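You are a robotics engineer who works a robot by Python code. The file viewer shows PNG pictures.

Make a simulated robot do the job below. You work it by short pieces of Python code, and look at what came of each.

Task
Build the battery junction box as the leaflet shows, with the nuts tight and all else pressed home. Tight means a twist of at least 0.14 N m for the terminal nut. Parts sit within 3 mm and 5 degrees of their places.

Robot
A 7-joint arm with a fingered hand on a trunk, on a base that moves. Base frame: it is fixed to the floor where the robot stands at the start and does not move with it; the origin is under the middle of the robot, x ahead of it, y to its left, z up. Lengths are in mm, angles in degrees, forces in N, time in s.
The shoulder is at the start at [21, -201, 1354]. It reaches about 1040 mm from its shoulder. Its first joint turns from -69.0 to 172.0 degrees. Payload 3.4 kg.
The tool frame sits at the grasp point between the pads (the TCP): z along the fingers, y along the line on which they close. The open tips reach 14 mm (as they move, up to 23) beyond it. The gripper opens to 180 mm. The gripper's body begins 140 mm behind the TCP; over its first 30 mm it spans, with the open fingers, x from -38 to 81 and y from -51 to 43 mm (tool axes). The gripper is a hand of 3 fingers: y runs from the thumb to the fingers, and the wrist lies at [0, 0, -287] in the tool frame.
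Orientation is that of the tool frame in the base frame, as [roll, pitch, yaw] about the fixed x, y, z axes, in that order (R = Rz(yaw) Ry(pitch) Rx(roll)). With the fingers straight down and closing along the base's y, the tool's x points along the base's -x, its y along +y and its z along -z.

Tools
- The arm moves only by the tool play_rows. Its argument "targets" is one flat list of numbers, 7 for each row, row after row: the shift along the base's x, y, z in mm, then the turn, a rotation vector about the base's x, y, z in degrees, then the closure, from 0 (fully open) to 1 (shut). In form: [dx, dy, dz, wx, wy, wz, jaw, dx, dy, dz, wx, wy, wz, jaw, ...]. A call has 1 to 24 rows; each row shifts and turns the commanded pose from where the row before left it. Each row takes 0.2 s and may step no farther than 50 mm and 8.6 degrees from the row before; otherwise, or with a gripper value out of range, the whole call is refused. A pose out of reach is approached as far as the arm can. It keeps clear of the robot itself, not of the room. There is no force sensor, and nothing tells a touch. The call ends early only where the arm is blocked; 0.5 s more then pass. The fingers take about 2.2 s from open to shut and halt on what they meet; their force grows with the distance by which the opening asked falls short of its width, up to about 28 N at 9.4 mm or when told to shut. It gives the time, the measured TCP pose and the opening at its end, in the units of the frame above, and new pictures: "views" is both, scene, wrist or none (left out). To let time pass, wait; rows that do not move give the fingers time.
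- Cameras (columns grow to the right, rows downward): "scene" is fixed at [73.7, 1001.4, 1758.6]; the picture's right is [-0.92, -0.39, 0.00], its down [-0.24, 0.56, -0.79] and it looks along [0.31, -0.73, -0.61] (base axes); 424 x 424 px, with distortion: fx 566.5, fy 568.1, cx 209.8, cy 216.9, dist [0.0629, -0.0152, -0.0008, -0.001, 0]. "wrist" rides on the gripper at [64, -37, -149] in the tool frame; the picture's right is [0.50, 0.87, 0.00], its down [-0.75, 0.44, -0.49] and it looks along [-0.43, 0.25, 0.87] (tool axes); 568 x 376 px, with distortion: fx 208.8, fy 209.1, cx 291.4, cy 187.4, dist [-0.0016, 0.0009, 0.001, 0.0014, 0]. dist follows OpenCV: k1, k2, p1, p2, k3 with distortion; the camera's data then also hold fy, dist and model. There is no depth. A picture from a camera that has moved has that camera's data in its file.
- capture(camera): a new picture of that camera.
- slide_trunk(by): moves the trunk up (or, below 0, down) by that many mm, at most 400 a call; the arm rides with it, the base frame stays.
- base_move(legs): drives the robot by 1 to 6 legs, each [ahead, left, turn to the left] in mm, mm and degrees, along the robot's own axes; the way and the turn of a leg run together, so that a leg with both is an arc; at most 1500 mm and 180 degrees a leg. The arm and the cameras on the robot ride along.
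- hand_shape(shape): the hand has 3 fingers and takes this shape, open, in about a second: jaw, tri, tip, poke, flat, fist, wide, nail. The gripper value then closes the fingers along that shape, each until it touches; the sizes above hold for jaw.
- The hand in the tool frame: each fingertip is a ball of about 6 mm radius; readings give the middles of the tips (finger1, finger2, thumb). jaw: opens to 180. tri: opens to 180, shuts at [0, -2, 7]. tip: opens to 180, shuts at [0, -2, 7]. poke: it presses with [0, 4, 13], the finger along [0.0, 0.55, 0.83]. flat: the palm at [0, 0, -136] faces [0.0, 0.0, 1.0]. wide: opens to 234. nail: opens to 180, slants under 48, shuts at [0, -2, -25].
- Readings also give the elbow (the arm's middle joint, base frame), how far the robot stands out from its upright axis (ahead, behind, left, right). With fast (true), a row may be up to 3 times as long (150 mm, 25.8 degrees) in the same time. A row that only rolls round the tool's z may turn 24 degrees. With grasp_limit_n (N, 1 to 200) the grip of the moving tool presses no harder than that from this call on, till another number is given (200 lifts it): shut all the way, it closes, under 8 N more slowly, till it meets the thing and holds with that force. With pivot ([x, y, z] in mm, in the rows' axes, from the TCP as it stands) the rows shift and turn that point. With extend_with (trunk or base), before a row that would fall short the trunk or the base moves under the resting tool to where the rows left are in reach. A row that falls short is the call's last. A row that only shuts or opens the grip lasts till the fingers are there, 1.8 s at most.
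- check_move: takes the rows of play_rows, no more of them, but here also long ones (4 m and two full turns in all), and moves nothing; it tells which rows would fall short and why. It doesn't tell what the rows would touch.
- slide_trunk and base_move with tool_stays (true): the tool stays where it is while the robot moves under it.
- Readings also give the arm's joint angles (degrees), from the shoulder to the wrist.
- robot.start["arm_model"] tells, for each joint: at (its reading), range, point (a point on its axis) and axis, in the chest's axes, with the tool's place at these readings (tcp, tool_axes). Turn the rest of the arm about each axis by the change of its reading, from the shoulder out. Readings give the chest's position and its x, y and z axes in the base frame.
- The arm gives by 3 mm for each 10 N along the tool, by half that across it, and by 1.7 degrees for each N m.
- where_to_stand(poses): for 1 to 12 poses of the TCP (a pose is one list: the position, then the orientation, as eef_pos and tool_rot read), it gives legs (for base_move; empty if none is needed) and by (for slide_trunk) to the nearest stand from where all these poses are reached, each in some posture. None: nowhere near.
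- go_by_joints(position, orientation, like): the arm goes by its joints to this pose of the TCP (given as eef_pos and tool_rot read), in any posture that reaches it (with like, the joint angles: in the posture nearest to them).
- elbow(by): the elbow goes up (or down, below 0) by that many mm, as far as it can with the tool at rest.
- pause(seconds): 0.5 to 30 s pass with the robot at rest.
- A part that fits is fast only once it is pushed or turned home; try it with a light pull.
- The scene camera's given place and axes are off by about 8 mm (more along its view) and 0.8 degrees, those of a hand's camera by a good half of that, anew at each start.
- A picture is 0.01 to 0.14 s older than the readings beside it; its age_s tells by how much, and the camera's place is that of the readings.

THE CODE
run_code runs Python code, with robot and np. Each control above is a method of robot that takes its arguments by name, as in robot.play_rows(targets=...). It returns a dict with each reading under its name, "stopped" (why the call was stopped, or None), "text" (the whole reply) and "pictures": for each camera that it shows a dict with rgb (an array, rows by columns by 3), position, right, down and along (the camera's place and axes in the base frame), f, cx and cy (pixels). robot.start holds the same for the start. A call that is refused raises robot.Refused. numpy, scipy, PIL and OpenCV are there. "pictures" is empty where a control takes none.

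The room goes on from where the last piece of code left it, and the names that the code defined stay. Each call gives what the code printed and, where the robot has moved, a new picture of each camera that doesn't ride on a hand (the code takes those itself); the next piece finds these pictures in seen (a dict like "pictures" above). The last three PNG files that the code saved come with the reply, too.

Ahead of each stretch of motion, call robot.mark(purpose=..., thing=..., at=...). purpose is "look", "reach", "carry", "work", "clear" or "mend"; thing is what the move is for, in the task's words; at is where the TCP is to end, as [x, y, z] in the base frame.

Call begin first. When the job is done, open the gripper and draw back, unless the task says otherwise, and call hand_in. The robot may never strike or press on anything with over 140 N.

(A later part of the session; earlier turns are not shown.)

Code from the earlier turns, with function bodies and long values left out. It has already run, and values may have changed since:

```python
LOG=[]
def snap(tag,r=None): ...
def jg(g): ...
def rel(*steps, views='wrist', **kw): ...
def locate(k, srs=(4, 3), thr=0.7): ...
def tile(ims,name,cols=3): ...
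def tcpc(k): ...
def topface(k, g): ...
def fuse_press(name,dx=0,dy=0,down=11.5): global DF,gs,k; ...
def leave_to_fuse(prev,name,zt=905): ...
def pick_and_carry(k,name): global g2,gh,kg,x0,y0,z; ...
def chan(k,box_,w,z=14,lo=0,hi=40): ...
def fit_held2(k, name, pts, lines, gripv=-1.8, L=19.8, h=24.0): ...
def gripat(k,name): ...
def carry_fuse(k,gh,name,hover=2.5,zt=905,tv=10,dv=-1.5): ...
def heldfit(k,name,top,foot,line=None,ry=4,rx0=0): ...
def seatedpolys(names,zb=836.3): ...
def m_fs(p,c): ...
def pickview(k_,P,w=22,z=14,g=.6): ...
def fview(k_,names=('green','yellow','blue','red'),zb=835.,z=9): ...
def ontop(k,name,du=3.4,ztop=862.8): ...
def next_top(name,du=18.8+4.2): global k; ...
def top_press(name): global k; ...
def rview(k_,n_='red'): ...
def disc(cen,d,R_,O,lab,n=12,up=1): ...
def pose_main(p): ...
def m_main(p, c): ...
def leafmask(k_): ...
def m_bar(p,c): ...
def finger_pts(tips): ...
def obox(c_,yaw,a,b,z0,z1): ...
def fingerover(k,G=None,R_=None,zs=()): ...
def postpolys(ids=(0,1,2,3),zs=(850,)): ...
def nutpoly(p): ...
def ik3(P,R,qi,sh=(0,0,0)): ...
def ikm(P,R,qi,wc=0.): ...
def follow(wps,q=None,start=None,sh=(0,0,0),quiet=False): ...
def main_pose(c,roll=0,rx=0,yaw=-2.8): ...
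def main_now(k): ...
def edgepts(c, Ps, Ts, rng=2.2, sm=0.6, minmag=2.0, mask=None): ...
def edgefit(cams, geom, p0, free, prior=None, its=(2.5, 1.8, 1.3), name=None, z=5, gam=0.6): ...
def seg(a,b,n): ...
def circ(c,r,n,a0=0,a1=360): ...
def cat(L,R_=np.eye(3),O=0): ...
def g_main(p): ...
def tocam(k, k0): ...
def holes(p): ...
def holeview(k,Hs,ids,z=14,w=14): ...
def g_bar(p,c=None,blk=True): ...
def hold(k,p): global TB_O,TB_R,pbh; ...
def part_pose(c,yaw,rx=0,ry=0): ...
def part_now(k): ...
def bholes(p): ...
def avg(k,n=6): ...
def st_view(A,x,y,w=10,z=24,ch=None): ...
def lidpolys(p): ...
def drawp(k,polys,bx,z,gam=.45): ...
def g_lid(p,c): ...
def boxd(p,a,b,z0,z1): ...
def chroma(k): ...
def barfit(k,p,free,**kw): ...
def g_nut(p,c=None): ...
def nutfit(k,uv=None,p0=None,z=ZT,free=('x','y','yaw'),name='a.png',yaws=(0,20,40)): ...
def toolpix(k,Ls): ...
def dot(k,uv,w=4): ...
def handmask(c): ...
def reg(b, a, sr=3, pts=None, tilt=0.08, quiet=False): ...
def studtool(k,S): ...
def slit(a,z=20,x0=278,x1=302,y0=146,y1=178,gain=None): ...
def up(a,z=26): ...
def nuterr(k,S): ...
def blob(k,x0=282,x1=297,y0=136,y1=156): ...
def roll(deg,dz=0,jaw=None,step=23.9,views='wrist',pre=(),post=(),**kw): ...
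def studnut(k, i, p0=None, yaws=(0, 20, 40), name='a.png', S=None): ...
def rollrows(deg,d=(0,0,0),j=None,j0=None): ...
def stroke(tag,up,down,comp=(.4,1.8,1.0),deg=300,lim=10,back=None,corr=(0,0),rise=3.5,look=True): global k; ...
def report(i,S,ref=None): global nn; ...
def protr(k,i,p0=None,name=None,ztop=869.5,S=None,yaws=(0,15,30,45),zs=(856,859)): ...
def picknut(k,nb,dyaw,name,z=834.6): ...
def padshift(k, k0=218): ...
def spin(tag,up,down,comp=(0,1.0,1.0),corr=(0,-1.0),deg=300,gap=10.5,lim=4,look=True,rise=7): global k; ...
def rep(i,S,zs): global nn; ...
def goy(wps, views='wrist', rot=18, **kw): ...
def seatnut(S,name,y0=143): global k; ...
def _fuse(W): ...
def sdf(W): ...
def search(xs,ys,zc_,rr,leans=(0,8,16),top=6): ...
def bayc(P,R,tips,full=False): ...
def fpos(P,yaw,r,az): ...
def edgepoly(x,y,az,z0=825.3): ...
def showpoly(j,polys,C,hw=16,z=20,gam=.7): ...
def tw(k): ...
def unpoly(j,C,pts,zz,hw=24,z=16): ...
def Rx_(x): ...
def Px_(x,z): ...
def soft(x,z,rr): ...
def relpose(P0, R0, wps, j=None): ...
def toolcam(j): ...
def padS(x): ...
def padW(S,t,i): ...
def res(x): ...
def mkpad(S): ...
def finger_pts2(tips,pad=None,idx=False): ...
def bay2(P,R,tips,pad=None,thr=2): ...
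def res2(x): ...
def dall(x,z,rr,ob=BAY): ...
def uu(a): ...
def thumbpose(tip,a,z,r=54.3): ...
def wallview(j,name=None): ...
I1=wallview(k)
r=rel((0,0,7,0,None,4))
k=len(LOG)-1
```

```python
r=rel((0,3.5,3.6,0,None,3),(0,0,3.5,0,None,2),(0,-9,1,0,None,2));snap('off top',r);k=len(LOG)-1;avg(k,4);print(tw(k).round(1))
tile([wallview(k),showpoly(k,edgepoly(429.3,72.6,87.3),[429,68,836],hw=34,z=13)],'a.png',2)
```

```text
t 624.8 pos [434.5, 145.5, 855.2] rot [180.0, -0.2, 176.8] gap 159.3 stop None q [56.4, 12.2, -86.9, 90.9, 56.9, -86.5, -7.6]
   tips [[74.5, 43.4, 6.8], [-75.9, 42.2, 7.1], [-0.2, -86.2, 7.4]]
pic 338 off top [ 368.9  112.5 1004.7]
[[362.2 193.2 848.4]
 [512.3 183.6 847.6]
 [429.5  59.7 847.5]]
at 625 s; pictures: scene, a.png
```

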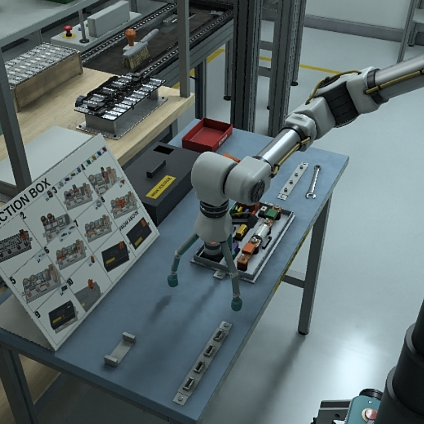

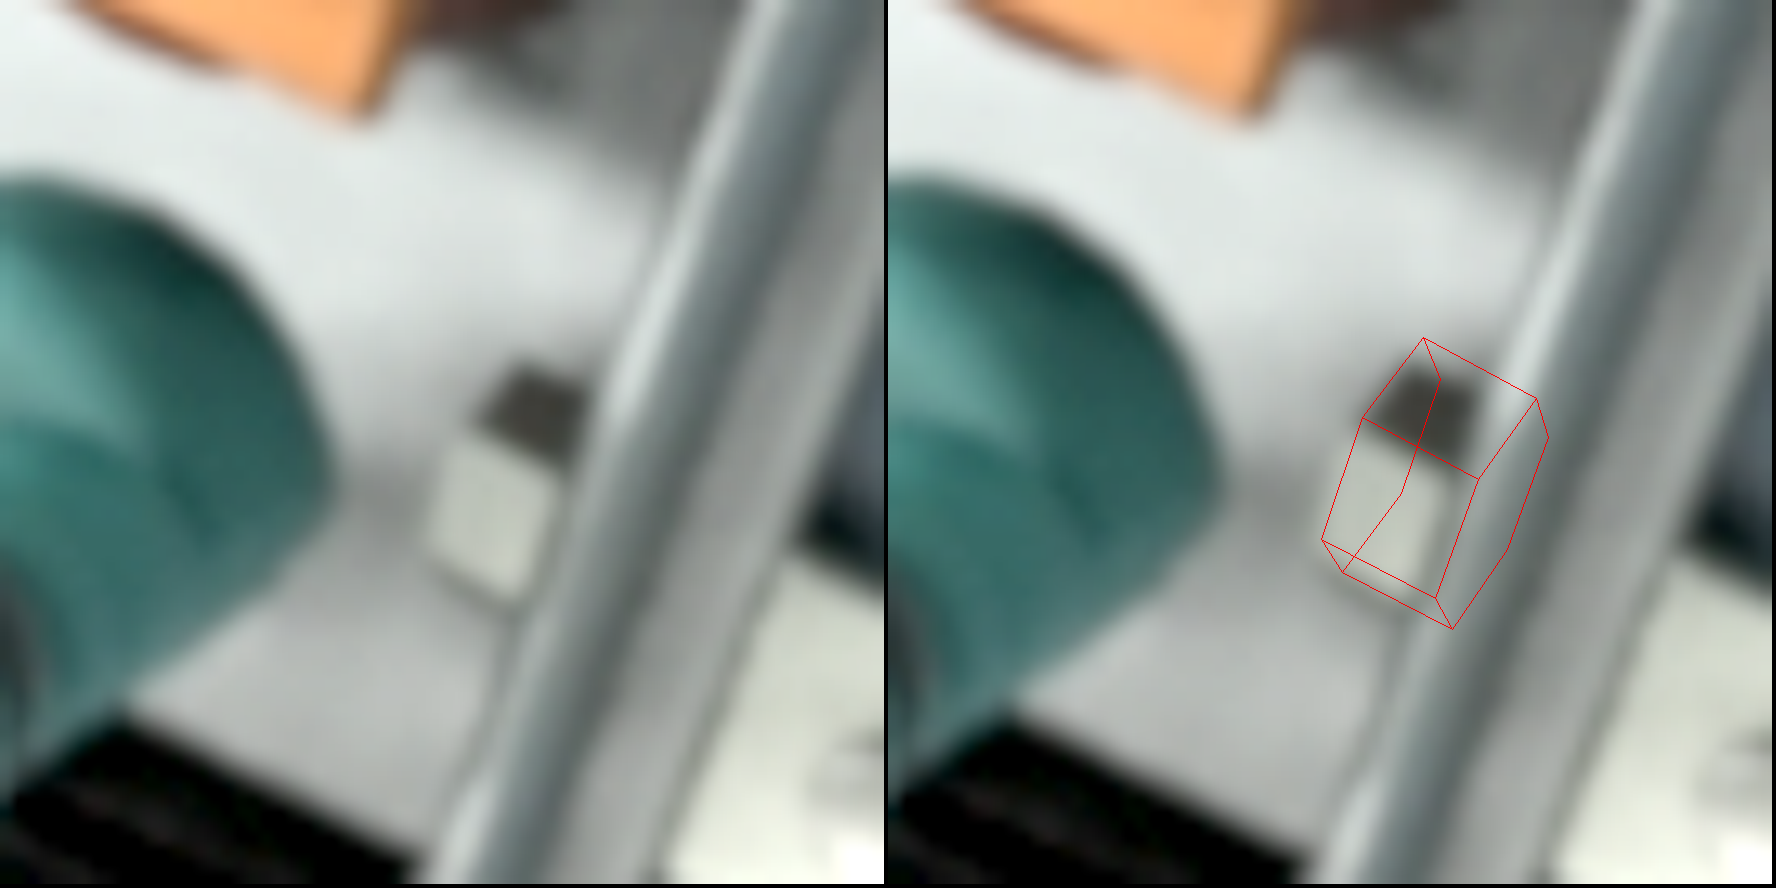

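```python
r=rel((.5,0,-14.7,0,None,3),(.3,6.3,0,0,None,3));snap('on face',r);k=len(LOG)-1;avg(k,3);print(tw(k).round(1));I1=wallview(k)
r=rel((0,0,6,0,None,4));snap('climb 1',r);k=len(LOG)-1;avg(k,3);print(tw(k).round(1));tile([I1,wallview(k)],'a.png',2)
```

```text
t 626.4 pos [435.1, 151.4, 841.5] rot [-179.9, -0.2, 176.8] gap 160.1 stop None q [56.4, 11.1, -88.5, 88.6, 56.9, -84.6, -7.7]
   tips [[74.5, 43.4, 6.8], [-75.9, 42.2, 7.1], [-0.5, -87.7, 7.2]]
pic 339 on face [367.5 119.  990.4]
[[360.8 199.5 833.9]
 [510.9 189.9 833.1]
 [428.3  64.4 833.5]]
t 627.6 pos [435.5, 151.2, 845.4] rot [-179.9, -0.2, 176.7] gap 159.4 stop None q [56.7, 11.1, -88.2, 89.1, 57.1, -85.2, -7.4]
   tips [[74.5, 43.4, 6.8], [-75.9, 42.2, 7.1], [-0.3, -86.8, 7.7]]
pic 340 climb 1 [367.9 118.9 995.4]
[[361.3 199.4 838.9]
 [511.4 189.5 838.1]
 [428.5  65.1 838. ]]
at 628 s; pictures: scene, a.png
```

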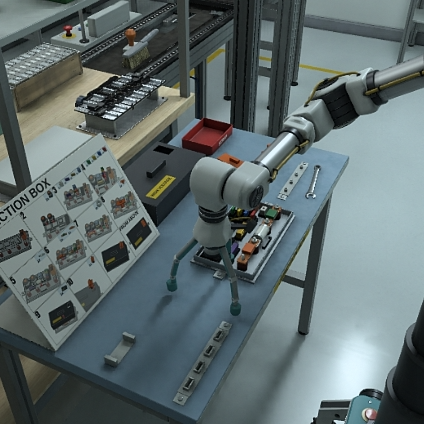

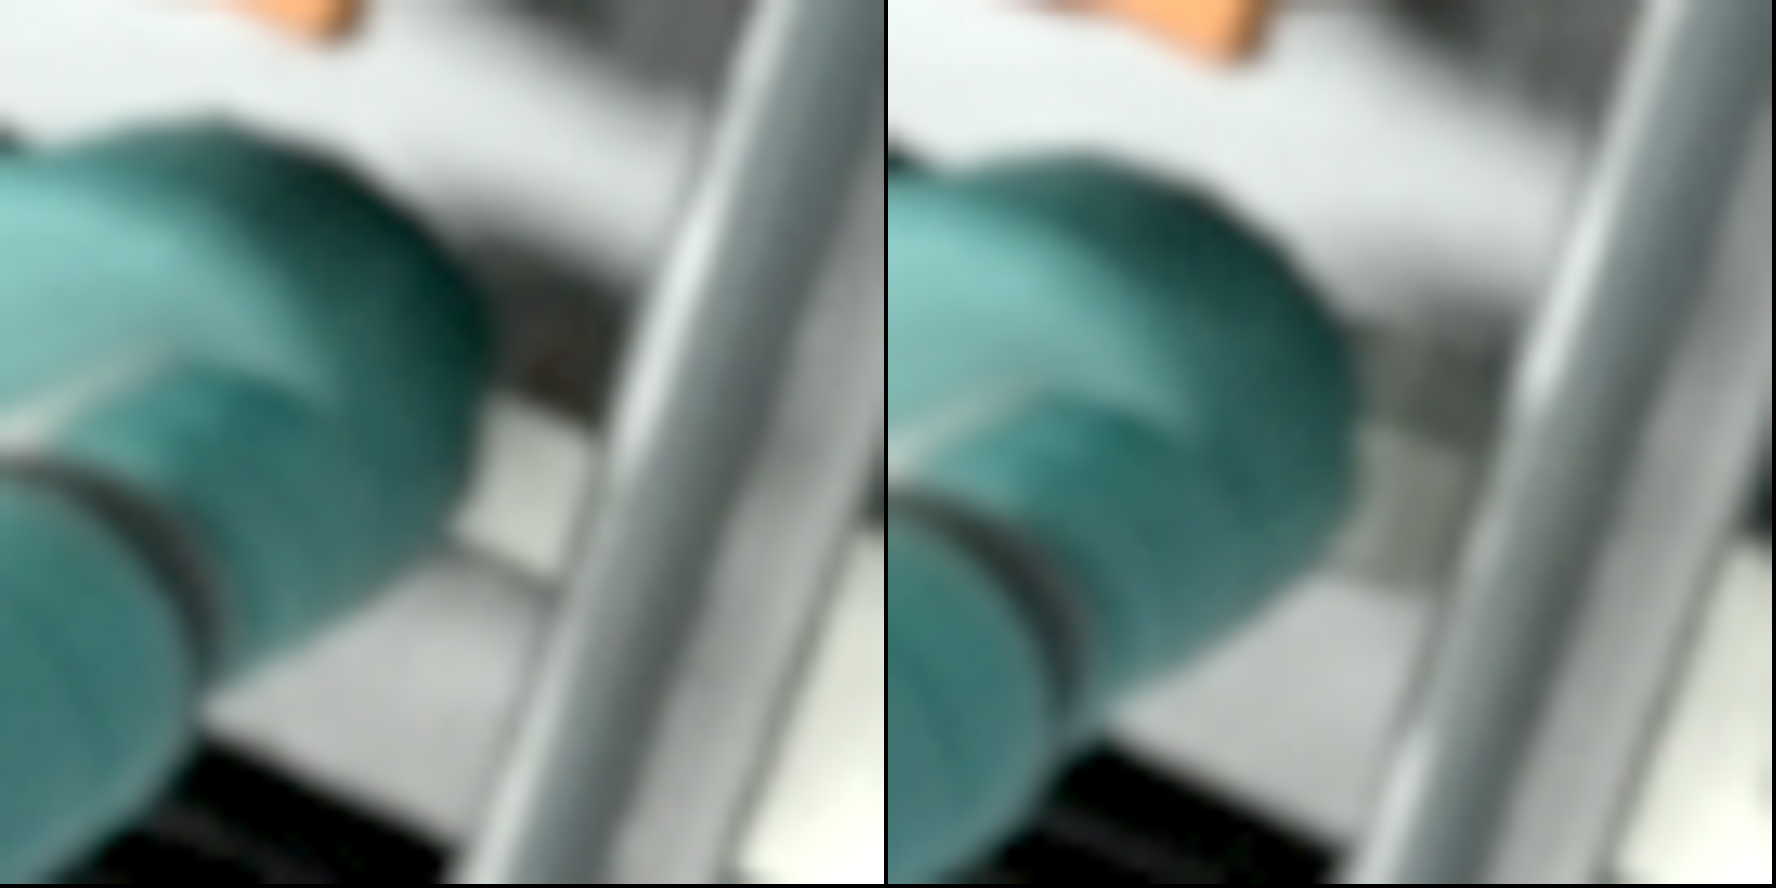

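```python
r=rel((0,0,-6,0,None,3),(0,-5.5,0,0,None,2),(0,0,12,0,None,1));snap('set down',r);k=len(LOG)-1;avg(k,3);print(tw(k).round(1));I1=wallview(k)
r=rel((-2,-35.5,0,0,jg(88),7),(0,0,0,0,None,1),grasp_limit_n=15);snap('slanted',r);k=len(LOG)-1;avg(k,3);print(tw(k).round(1));tile([I1,wallview(k)],'a.png',2)
```

```text
t 629.7 pos [433.0, 147.3, 853.0] rot [180.0, -0.1, 176.8] gap 156.1 stop None q [56.9, 11.9, -87.8, 90.5, 57.3, -85.8, -7.3]
   tips [[74.5, 43.4, 6.8], [-75.9, 42.2, 7.1], [0.3, -82.3, 8.1]]
pic 341 set down [ 367.5  114.7 1001.4]
[[361.1 195.4 845.1]
 [511.2 185.8 844.5]
 [428.1  65.8 843.6]]
t 632.1 pos [433.6, 110.8, 853.4] rot [180.0, -0.2, 176.8] gap 89.3 stop None q [56.3, 17.1, -87.2, 94.9, 57.1, -85.8, -8.2]
   tips [[44.0, 26.0, 7.7], [-43.6, 26.6, 6.9], [-0.2, -51.1, 7.0]]
pic 342 slanted [ 365.9   77.9 1002.4]
[[388.7 139.6 845.1]
 [476.2 135.3 845.6]
 [428.5  60.1 845.6]]
at 632 s; pictures: scene, a.png
```

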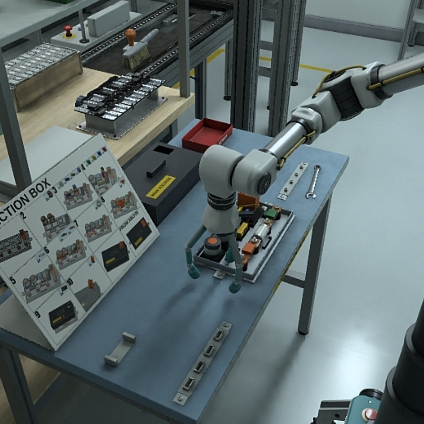

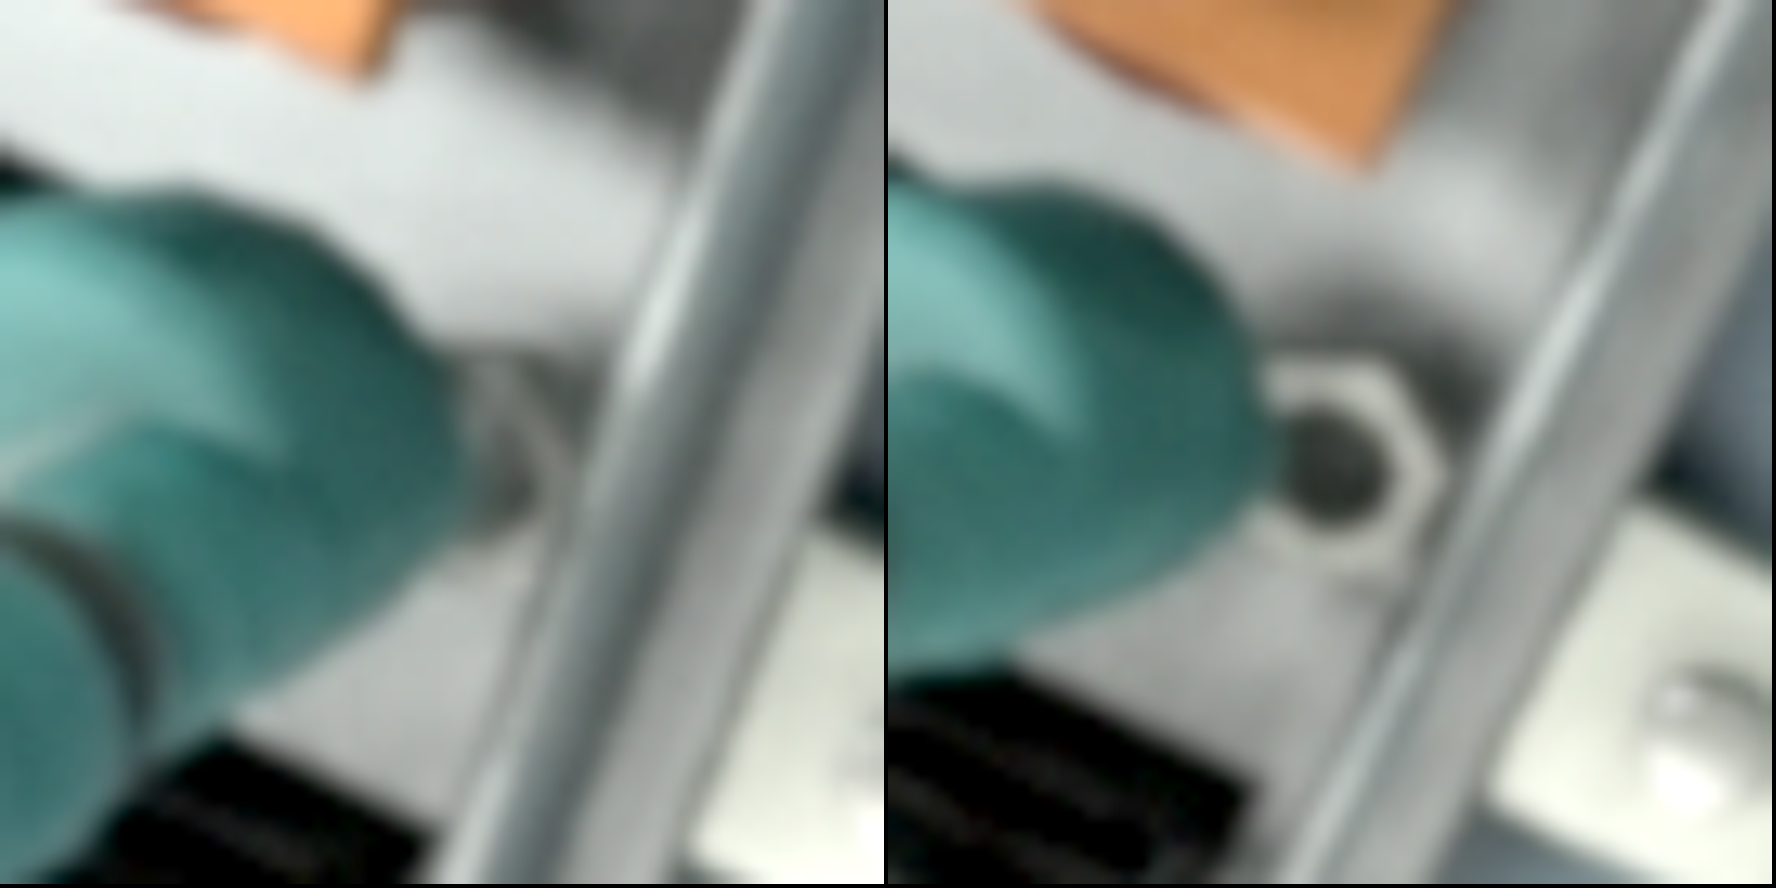

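```python
r=rel((2,33,0,0,jg(157),6),(0,-1.5,-6,0,None,1),(0,0,-6.6,0,None,2));snap('behind nut',r);k=len(LOG)-1;avg(k,2);print(tw(k).round(1));I1=wallview(k)
r=rel((0,2.5,0,0,None,2),(0,.25,2.7,0,None,2),(0,.8,2.8,0,None,2),(0,1.5,2.2,0,None,2),(0,2.5,1.6,0,None,2),(0,5,.6,0,None,3),grasp_limit_n=3);snap('pivoted',r);k=len(LOG)-1;avg(k,2);print(tw(k).round(1));tile([I1,wallview(k)],'a.png',2)
```

```text
t 634.4 pos [433.3, 142.6, 840.0] rot [-179.9, -0.2, 176.8] gap 159.8 stop None q [55.8, 12.1, -87.8, 89.5, 56.4, -85.0, -8.2]
   tips [[74.0, 42.9, 8.2], [-73.7, 43.4, 8.3], [0.0, -87.0, 6.7]]
pic 343 behind nut [368.4 110.4 989. ]
[[362.1 190.3 831.1]
 [509.6 182.6 830.5]
 [428.8  56.5 832.6]]
t 637.5 pos [434.1, 155.9, 849.5] rot [-179.5, 0.1, 176.8] gap 158.1 stop None q [56.5, 10.6, -87.5, 89.0, 56.9, -86.2, -7.6]
   tips [[74.0, 42.9, 8.2], [-73.7, 43.4, 8.3], [0.2, -84.9, 7.2]]
pic 344 pivoted [ 368.7  123.3 1000.8]
[[363.2 202.1 842.3]
 [510.7 194.3 842.5]
 [429.8  70.4 844.6]]
at 638 s; pictures: scene, a.png
```

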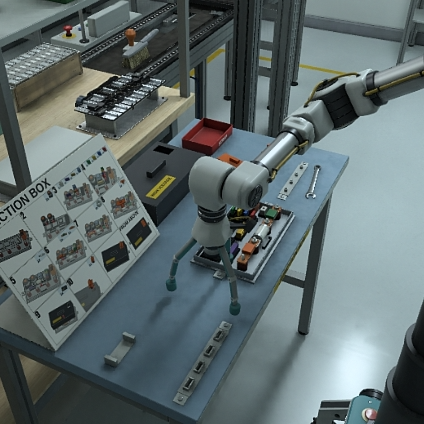

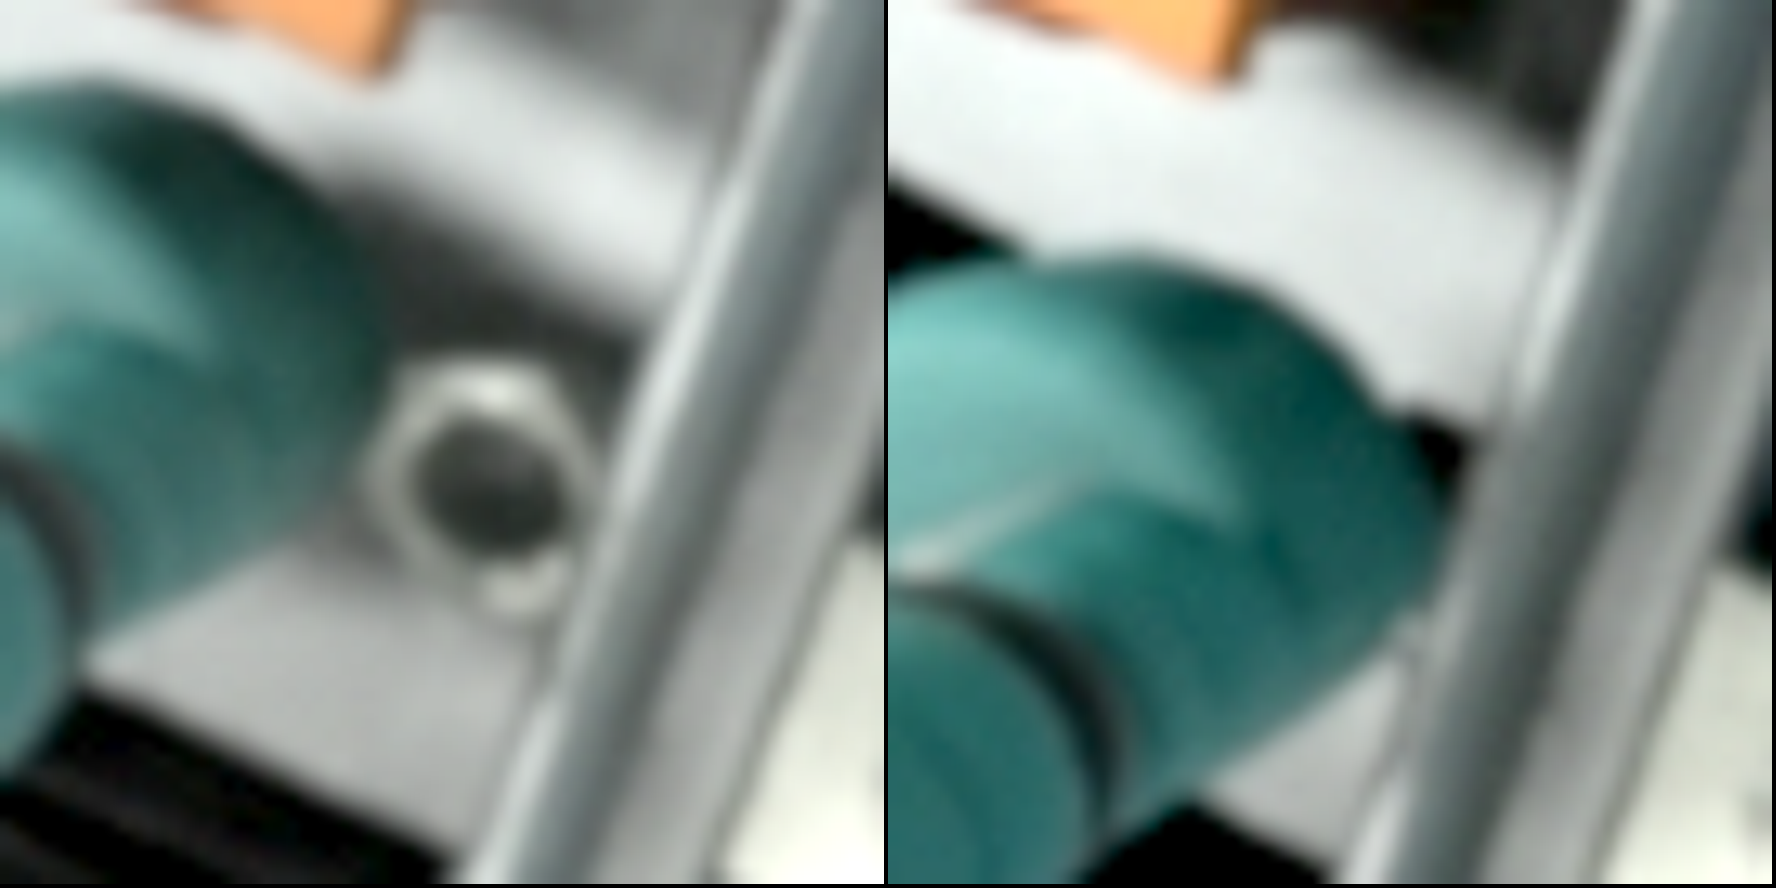

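```python
r=rel((0,.5,3.5,0,None,2),(0,0,5,0,None,2),(-.3,-9,0,0,None,2),(-1.8,-30,0,0,jg(100),6),(0,0,0,0,None,1),grasp_limit_n=15);snap('slanted',r);k=len(LOG)-1;avg(k,4);locate(k);print(tw(k).round(1))
tile([wallview(k),showpoly(k,edgepoly(430,72,87.3),[429,68,836],hw=34,z=13)],'a.png',2)
```

```text
t 640.7 pos [431.8, 117.0, 857.8] rot [179.9, 0.0, 176.8] gap 96.2 stop None q [56.9, 16.5, -87.3, 95.0, 57.6, -86.2, -7.7]
   tips [[47.3, 26.3, 8.4], [-47.2, 27.2, 7.9], [-0.4, -54.8, 7.3]]
pic 345 slanted [ 366.5   85.  1007.4]
locate 345 [-1.17, -0.31, -0.68, -0.12, 0.39, -0.05] tabL:0.2 pk3:1.1 lf1:1.1 pc0:1.5 pc8:0.2 pc9:0.2 stud1:4.7 orB2:1.2
[[386.2 147.  850.4]
 [480.6 143.  850.8]
 [429.6  63.6 850.8]]
at 641 s; pictures: scene, a.png
```

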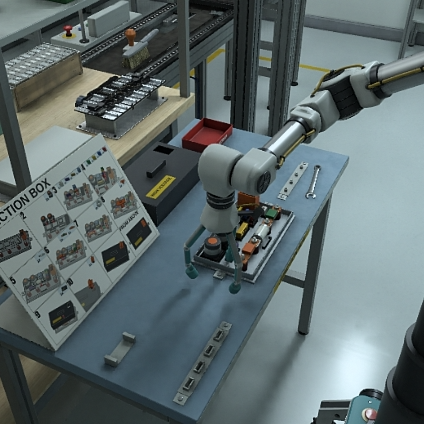

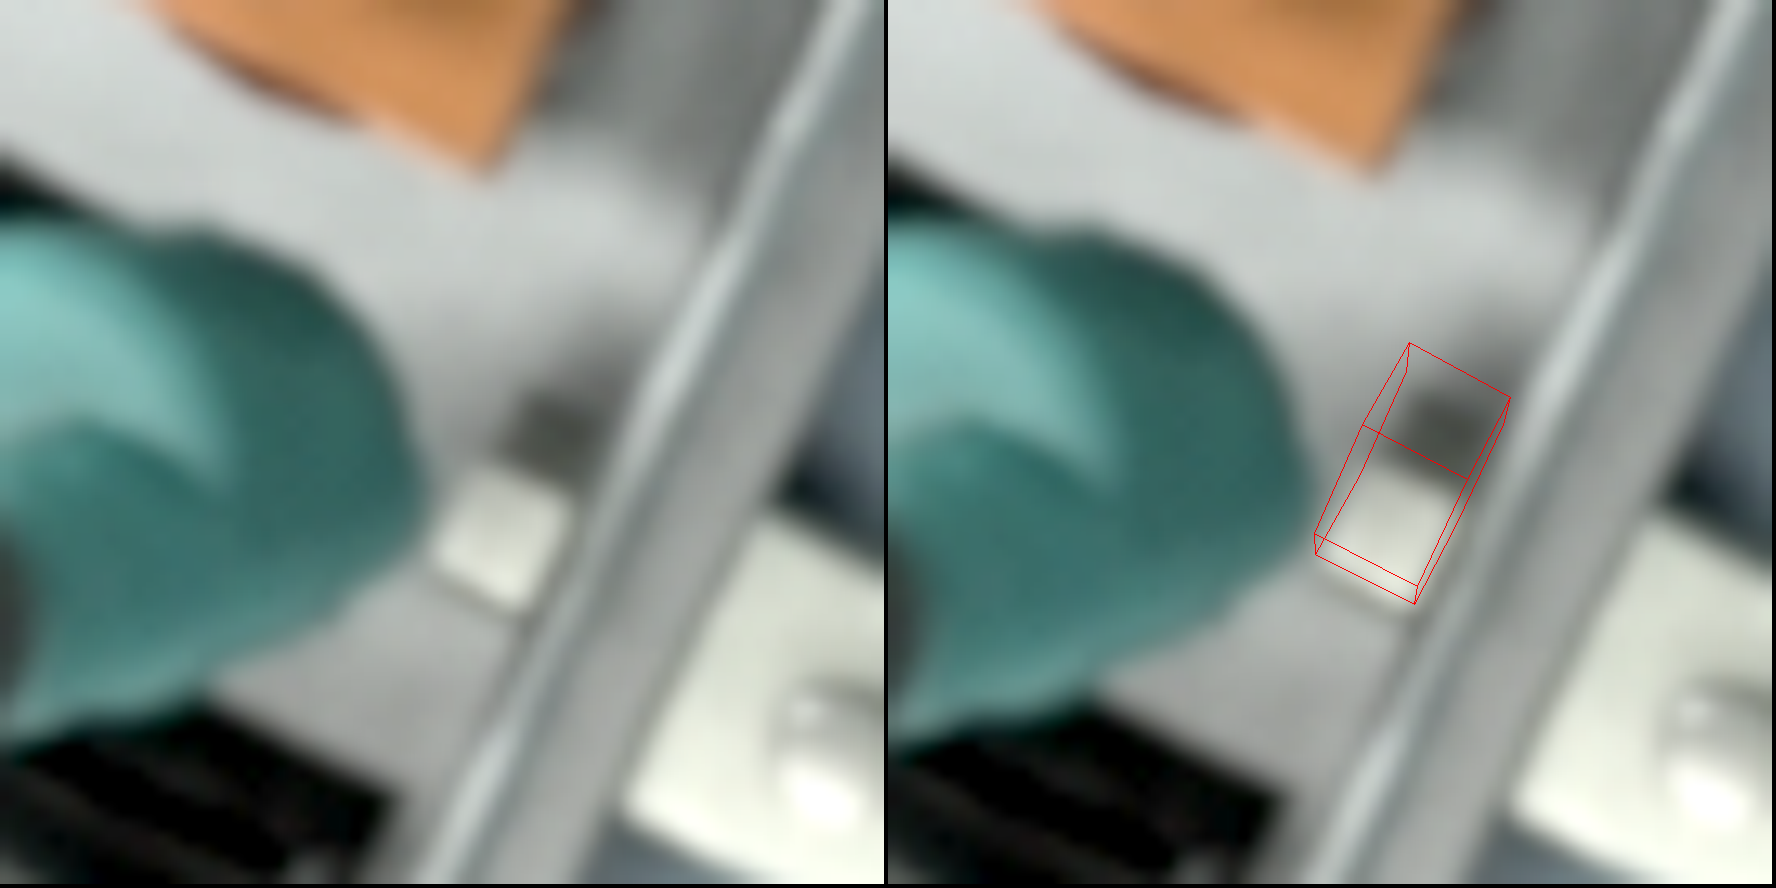

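```python
print(unpoly(k,[429,68,836],[(430,500)],851,hw=34,z=13),unpoly(k,[429,68,836],[(500,538)],838.5,hw=34,z=13))
r=rel((1.9,-2.2,-6,0,None,1),(0,0,-13.0,0,None,3));snap('low',r);k=len(LOG)-1;avg(k,2);print(tw(k).round(1));I1=wallview(k)
r=rel((.2,4.5,0,0,None,3),grasp_limit_n=3);snap('nested',r);k=len(LOG)-1;avg(k,3);print(tw(k).round(1));tile([I1,wallview(k)],'a.png',2)
```

```text
[[427.   69.2 851. ]] [[431.9  72.5 838.5]]
t 641.9 pos [435.4, 114.1, 840.8] rot [-180.0, -0.1, 176.8] gap 101.9 stop None q [55.8, 16.2, -87.9, 92.7, 56.6, -84.4, -8.8]
   tips [[48.9, 27.8, 8.4], [-48.7, 28.9, 7.8], [0.7, -58.0, 6.1]]
pic 346 low [368.5  80.8 989.4]
[[386.7 144.5 831.4]
 [484.3 140.2 831.8]
 [430.1  56.2 833.6]]
t 642.9 pos [434.6, 120.3, 841.1] rot [-180.0, -0.1, 176.8] gap 101.7 stop None q [55.9, 15.4, -88.0, 92.1, 56.6, -84.5, -8.7]
   tips [[48.9, 27.8, 8.4], [-48.7, 28.9, 7.8], [0.7, -58.0, 6.1]]
pic 347 nested [367.1  88.  989.2]
[[385.3 151.7 831.2]
 [482.9 147.4 831.6]
 [428.7  63.4 833.4]]
at 643 s; pictures: scene, a.png
```

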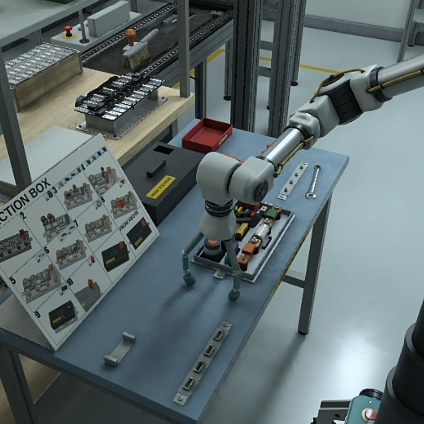

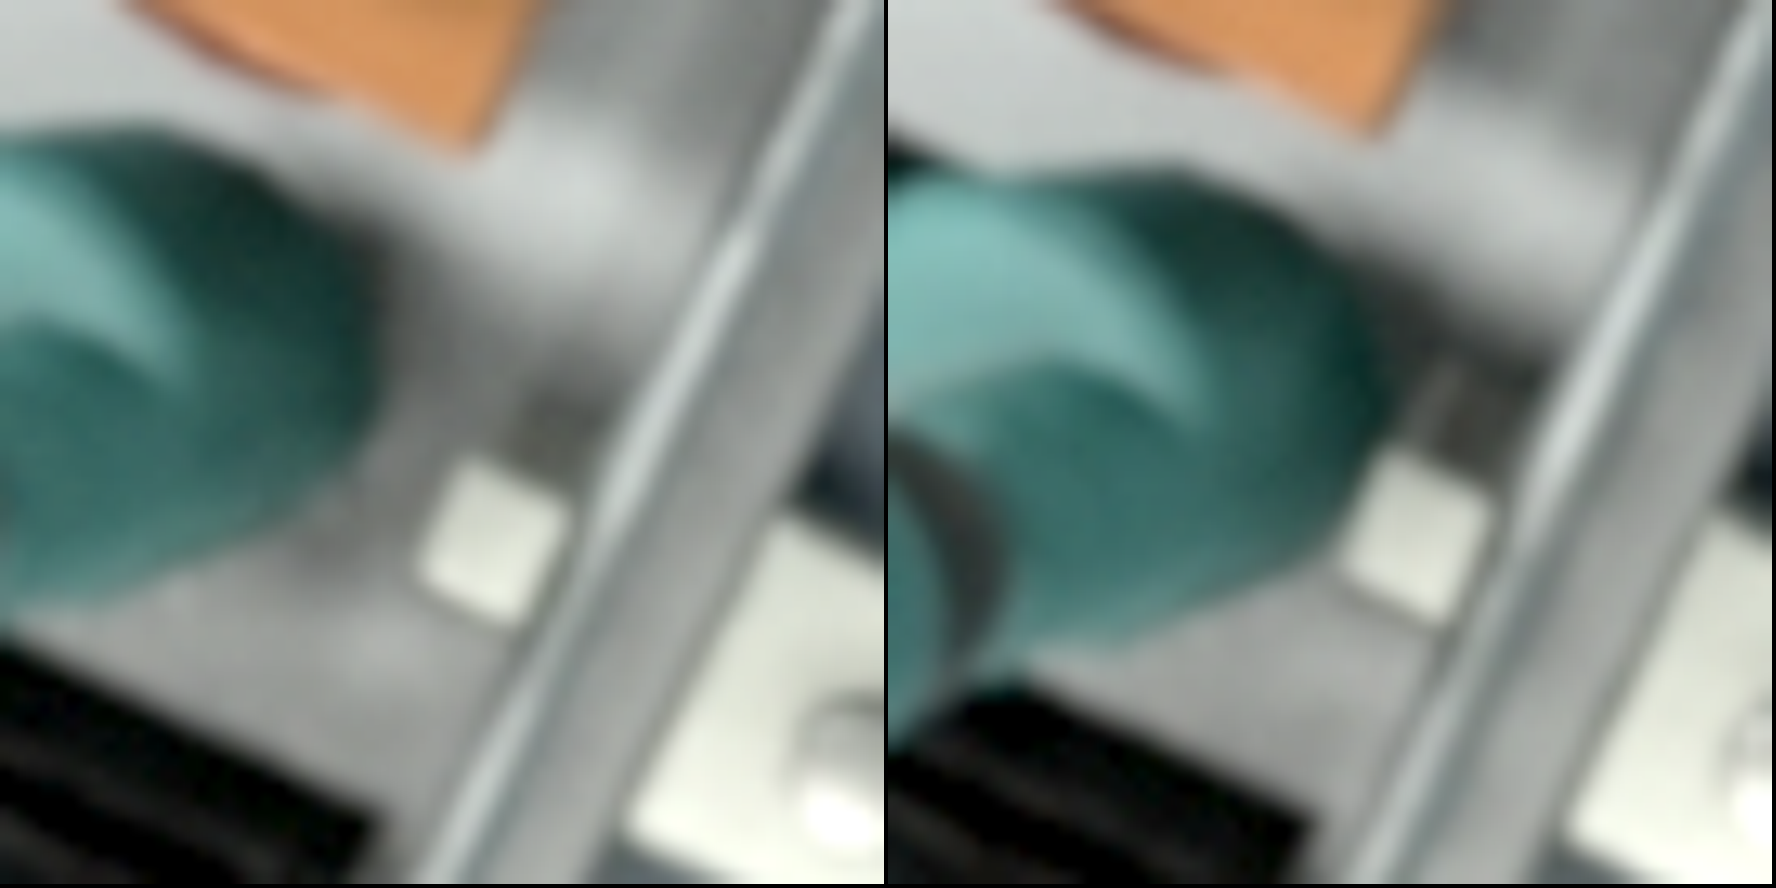

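```python
nt=unpoly(k,[429,68,836],[(502,447),(605,492),(556,625),(448,565)],838.5,hw=34,z=13);print(nt.round(1),nt.mean(0))
sil=[(400,215),(450,262),(485,330),(500,385),(497,440),(478,490),(445,540),(400,572)]
print(unpoly(k,[429,68,836],sil,833,hw=34,z=13).round(1))
P,R=tcpc(k);F=finger_pts2(LOG[k]['tips']);Wp=F[:,:3]@R.T+P;print(P)
pl=[np.array([w+f[3]*np.array([np.cos(t),np.sin(t),0]) for t in np.linspace(0,6.3,30)]) for w,f in list(zip(Wp,F))[2*len(F)//3:][:17]]
showpoly(k,pl+edgepoly(*nt.mean(0)[:2],87.3),[429,68,836],hw=34,z=13).save('a.png')
```

```text
[[426.4  70.2 838.5]
 [426.3  76.  838.5]
 [434.6  76.1 838.5]
 [434.   69.6 838.5]] [430.3  73.  838.5]
[[418.9  60.5 833. ]
 [420.1  63.7 833. ]
 [422.7  66.5 833. ]
 [425.2  68.2 833. ]
 [428.2  69.1 833. ]
 [431.4  69.  833. ]
 [435.   68.2 833. ]
 [438.   66.5 833. ]]
[432.6 121.2 839.5]
at 643 s; pictures: a.png
```

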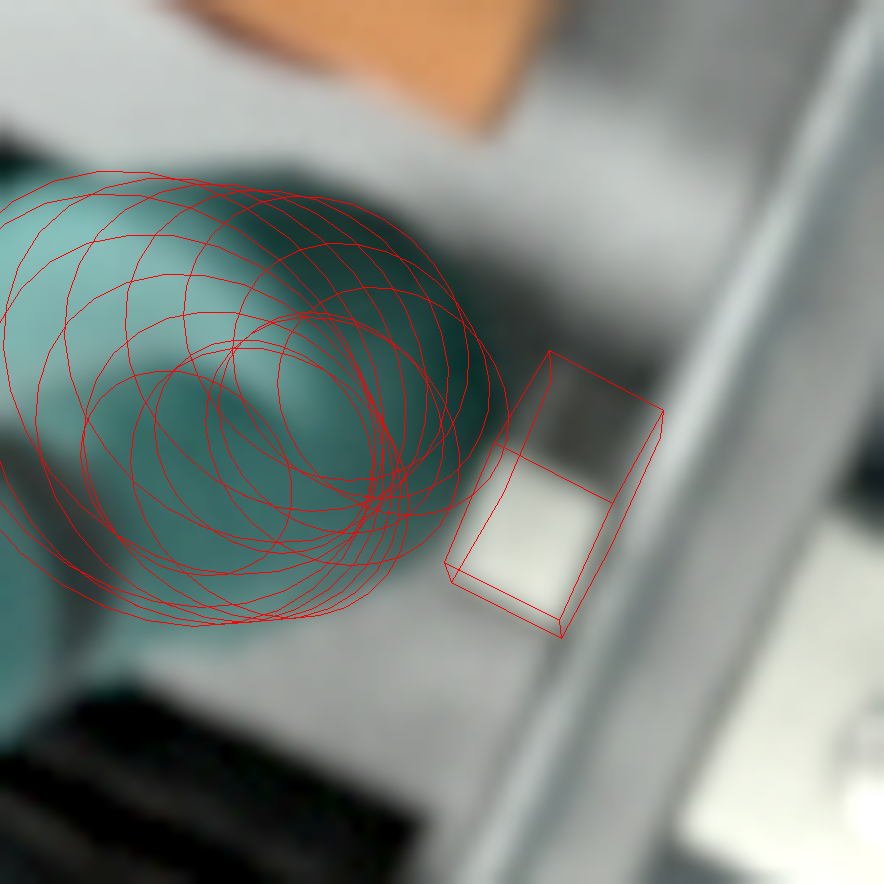

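```python
r=rel((1.3,.5,-.7,0,None,1),(0,2.8,0,0,None,2));snap('pressing',r);k=len(LOG)-1;avg(k,2);print(tw(k).round(1));I1=wallview(k)
r=rel((0,0,5.5,0,None,4));snap('climb',r);k=len(LOG)-1;avg(k,3);print(tw(k).round(1));tile([I1,wallview(k)],'a.png',2)
```

```text
t 643.9 pos [436.2, 121.8, 838.8] rot [-179.7, -0.1, 176.8] gap 102.6 stop None q [55.9, 14.8, -88.0, 91.2, 56.6, -84.5, -8.8]
   tips [[48.9, 27.8, 8.4], [-48.7, 28.9, 7.8], [0.2, -58.6, 7.3]]
pic 348 pressing [370.2  90.  989.7]
[[388.4 152.9 831.4]
 [485.9 148.5 831.8]
 [432.2  63.9 832.9]]
t 645.2 pos [436.3, 122.7, 843.6] rot [-180.0, -0.2, 176.8] gap 102.5 stop None q [56.1, 15.2, -87.7, 92.1, 56.8, -84.9, -8.6]
   tips [[48.9, 27.8, 8.4], [-48.7, 28.9, 7.8], [0.1, -57.0, 7.7]]
pic 349 climb [370.7  88.5 993.3]
[[388.7 152.2 835.3]
 [486.2 147.9 835.6]
 [432.7  64.8 835.8]]
at 645 s; pictures: scene, a.png
```

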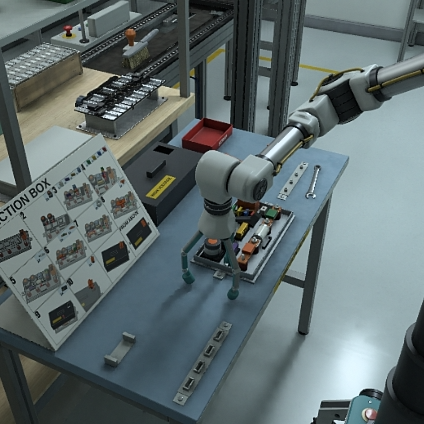

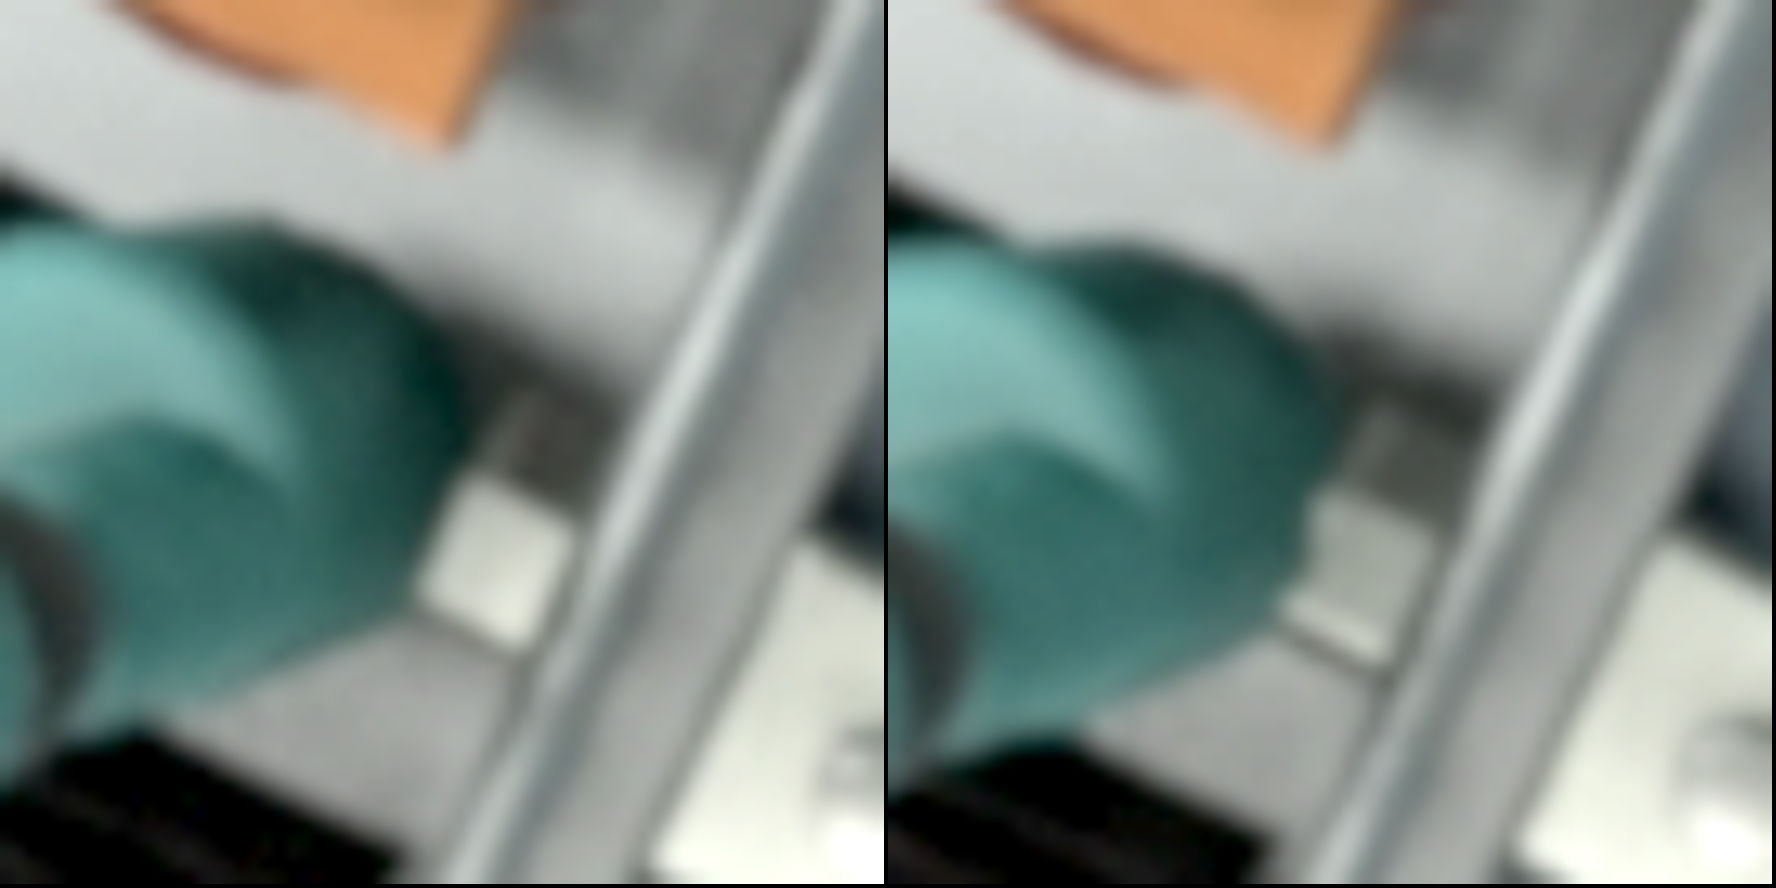

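```python
r=rel((0,.5,5,0,None,3));snap('climb 2',r);k=len(LOG)-1;avg(k,3);print(tw(k).round(1));I1=wallview(k,'a.png')
```

```text
t 646.2 pos [436.1, 121.3, 849.3] rot [-180.0, -0.1, 176.8] gap 100.9 stop None q [56.4, 15.2, -87.4, 92.6, 57.1, -85.4, -8.4]
   tips [[48.9, 27.8, 8.4], [-48.7, 28.9, 7.8], [0.5, -57.5, 7.6]]
pic 350 climb 2 [370.   88.4 999. ]
[[388.2 152.1 841. ]
 [485.8 147.8 841.4]
 [431.8  64.3 841.7]]
at 646 s; pictures: scene, a.png
```

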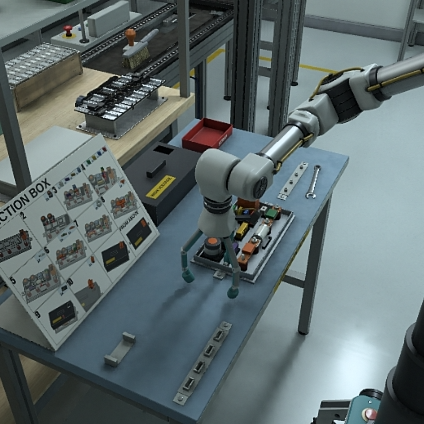

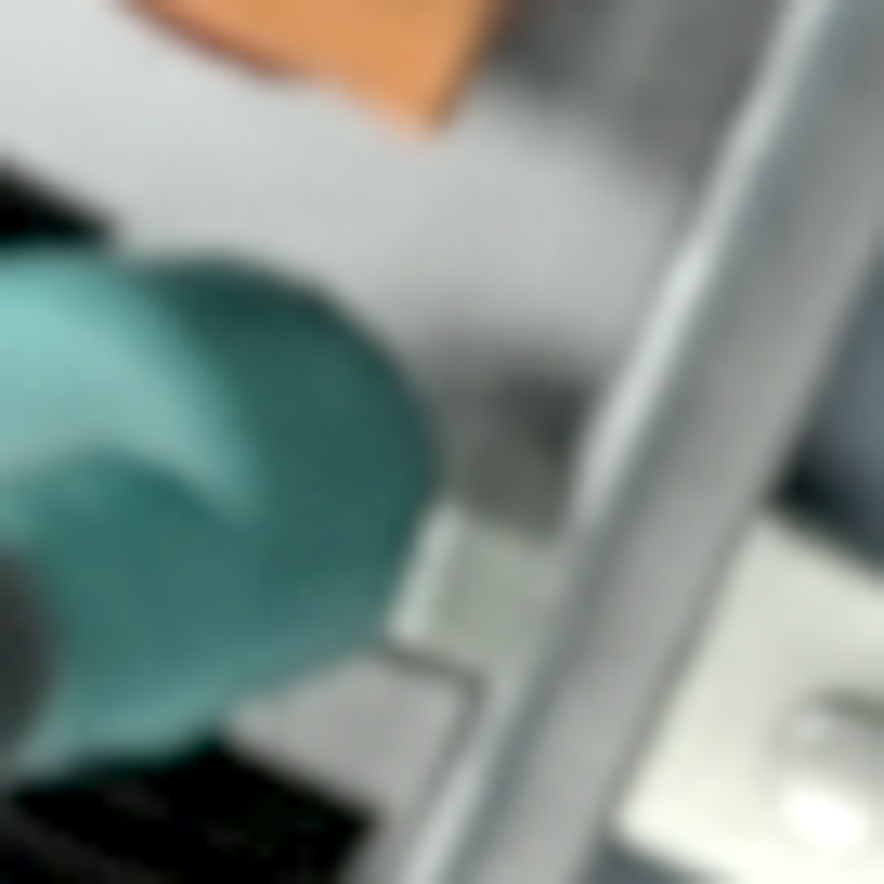

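```python
r=rel((0,.9,3.7,0,None,2),(0,2.2,3.0,0,None,2),(.1,2.8,2.1,0,None,2));snap('over edge',r);k=len(LOG)-1;avg(k,3);print(tw(k).round(1));I1=wallview(k,'a.png')
```

```text
t 647.8 pos [436.6, 127.5, 858.9] rot [-179.9, -0.2, 176.8] gap 101.2 stop None q [57.0, 14.6, -87.0, 92.9, 57.7, -86.4, -8.0]
   tips [[48.9, 27.8, 8.4], [-48.7, 28.9, 7.8], [-0.1, -56.1, 7.9]]
pic 351 over edge [ 370.4   95.7 1008.2]
[[388.4 159.2 850.1]
 [485.9 154.8 850.3]
 [432.6  72.7 850.6]]
at 648 s; pictures: scene, a.png
```

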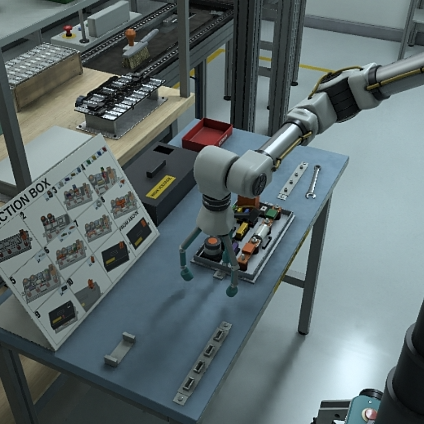

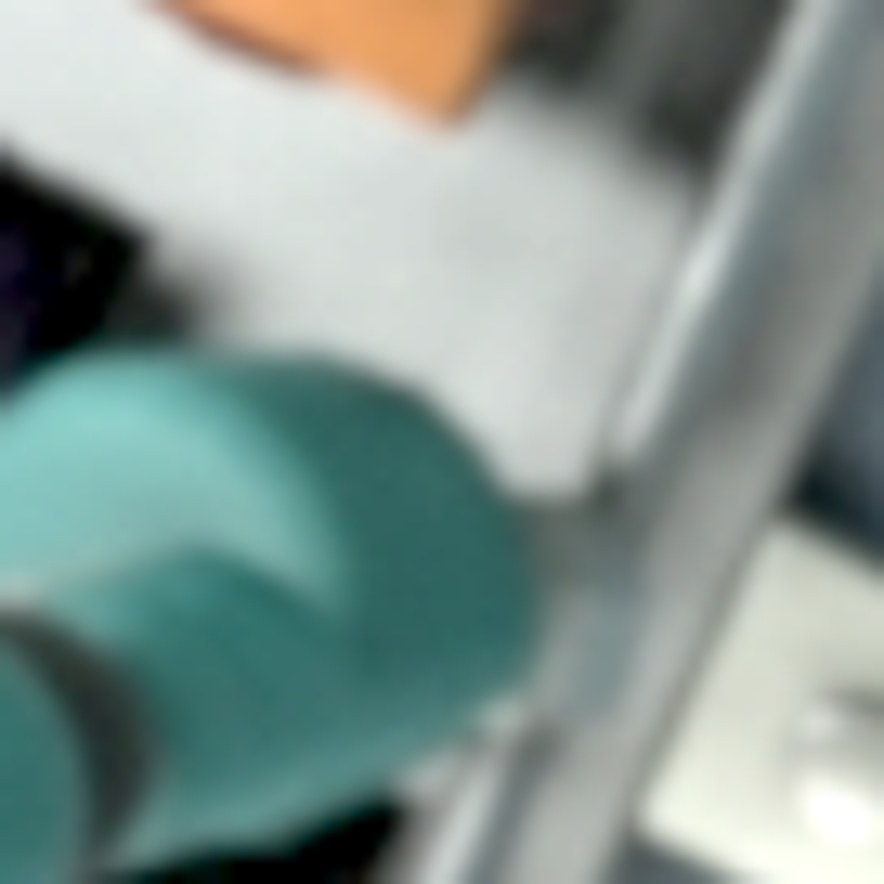

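```python
r=rel((.2,4,1.1,0,None,2),(.2,5,0,0,None,2));snap('on wall',r);k=len(LOG)-1;avg(k,3);print(tw(k).round(1));showpoly(k,[],[431,76,840],hw=34,z=13).save('a.png')
```

```text
t 649.5 pos [437.3, 136.4, 861.9] rot [-179.6, 0.0, 176.8] gap 101.9 stop None q [57.3, 13.3, -87.0, 91.9, 57.8, -86.9, -7.7]
   tips [[48.9, 27.8, 8.4], [-48.7, 28.9, 7.8], [0.0, -58.6, 6.4]]
pic 352 on wall [ 371.6  104.9 1012.2]
[[390.1 167.5 853.8]
 [487.6 163.2 854.4]
 [434.1  78.5 856.4]]
at 652 s; pictures: scene, a.png
```

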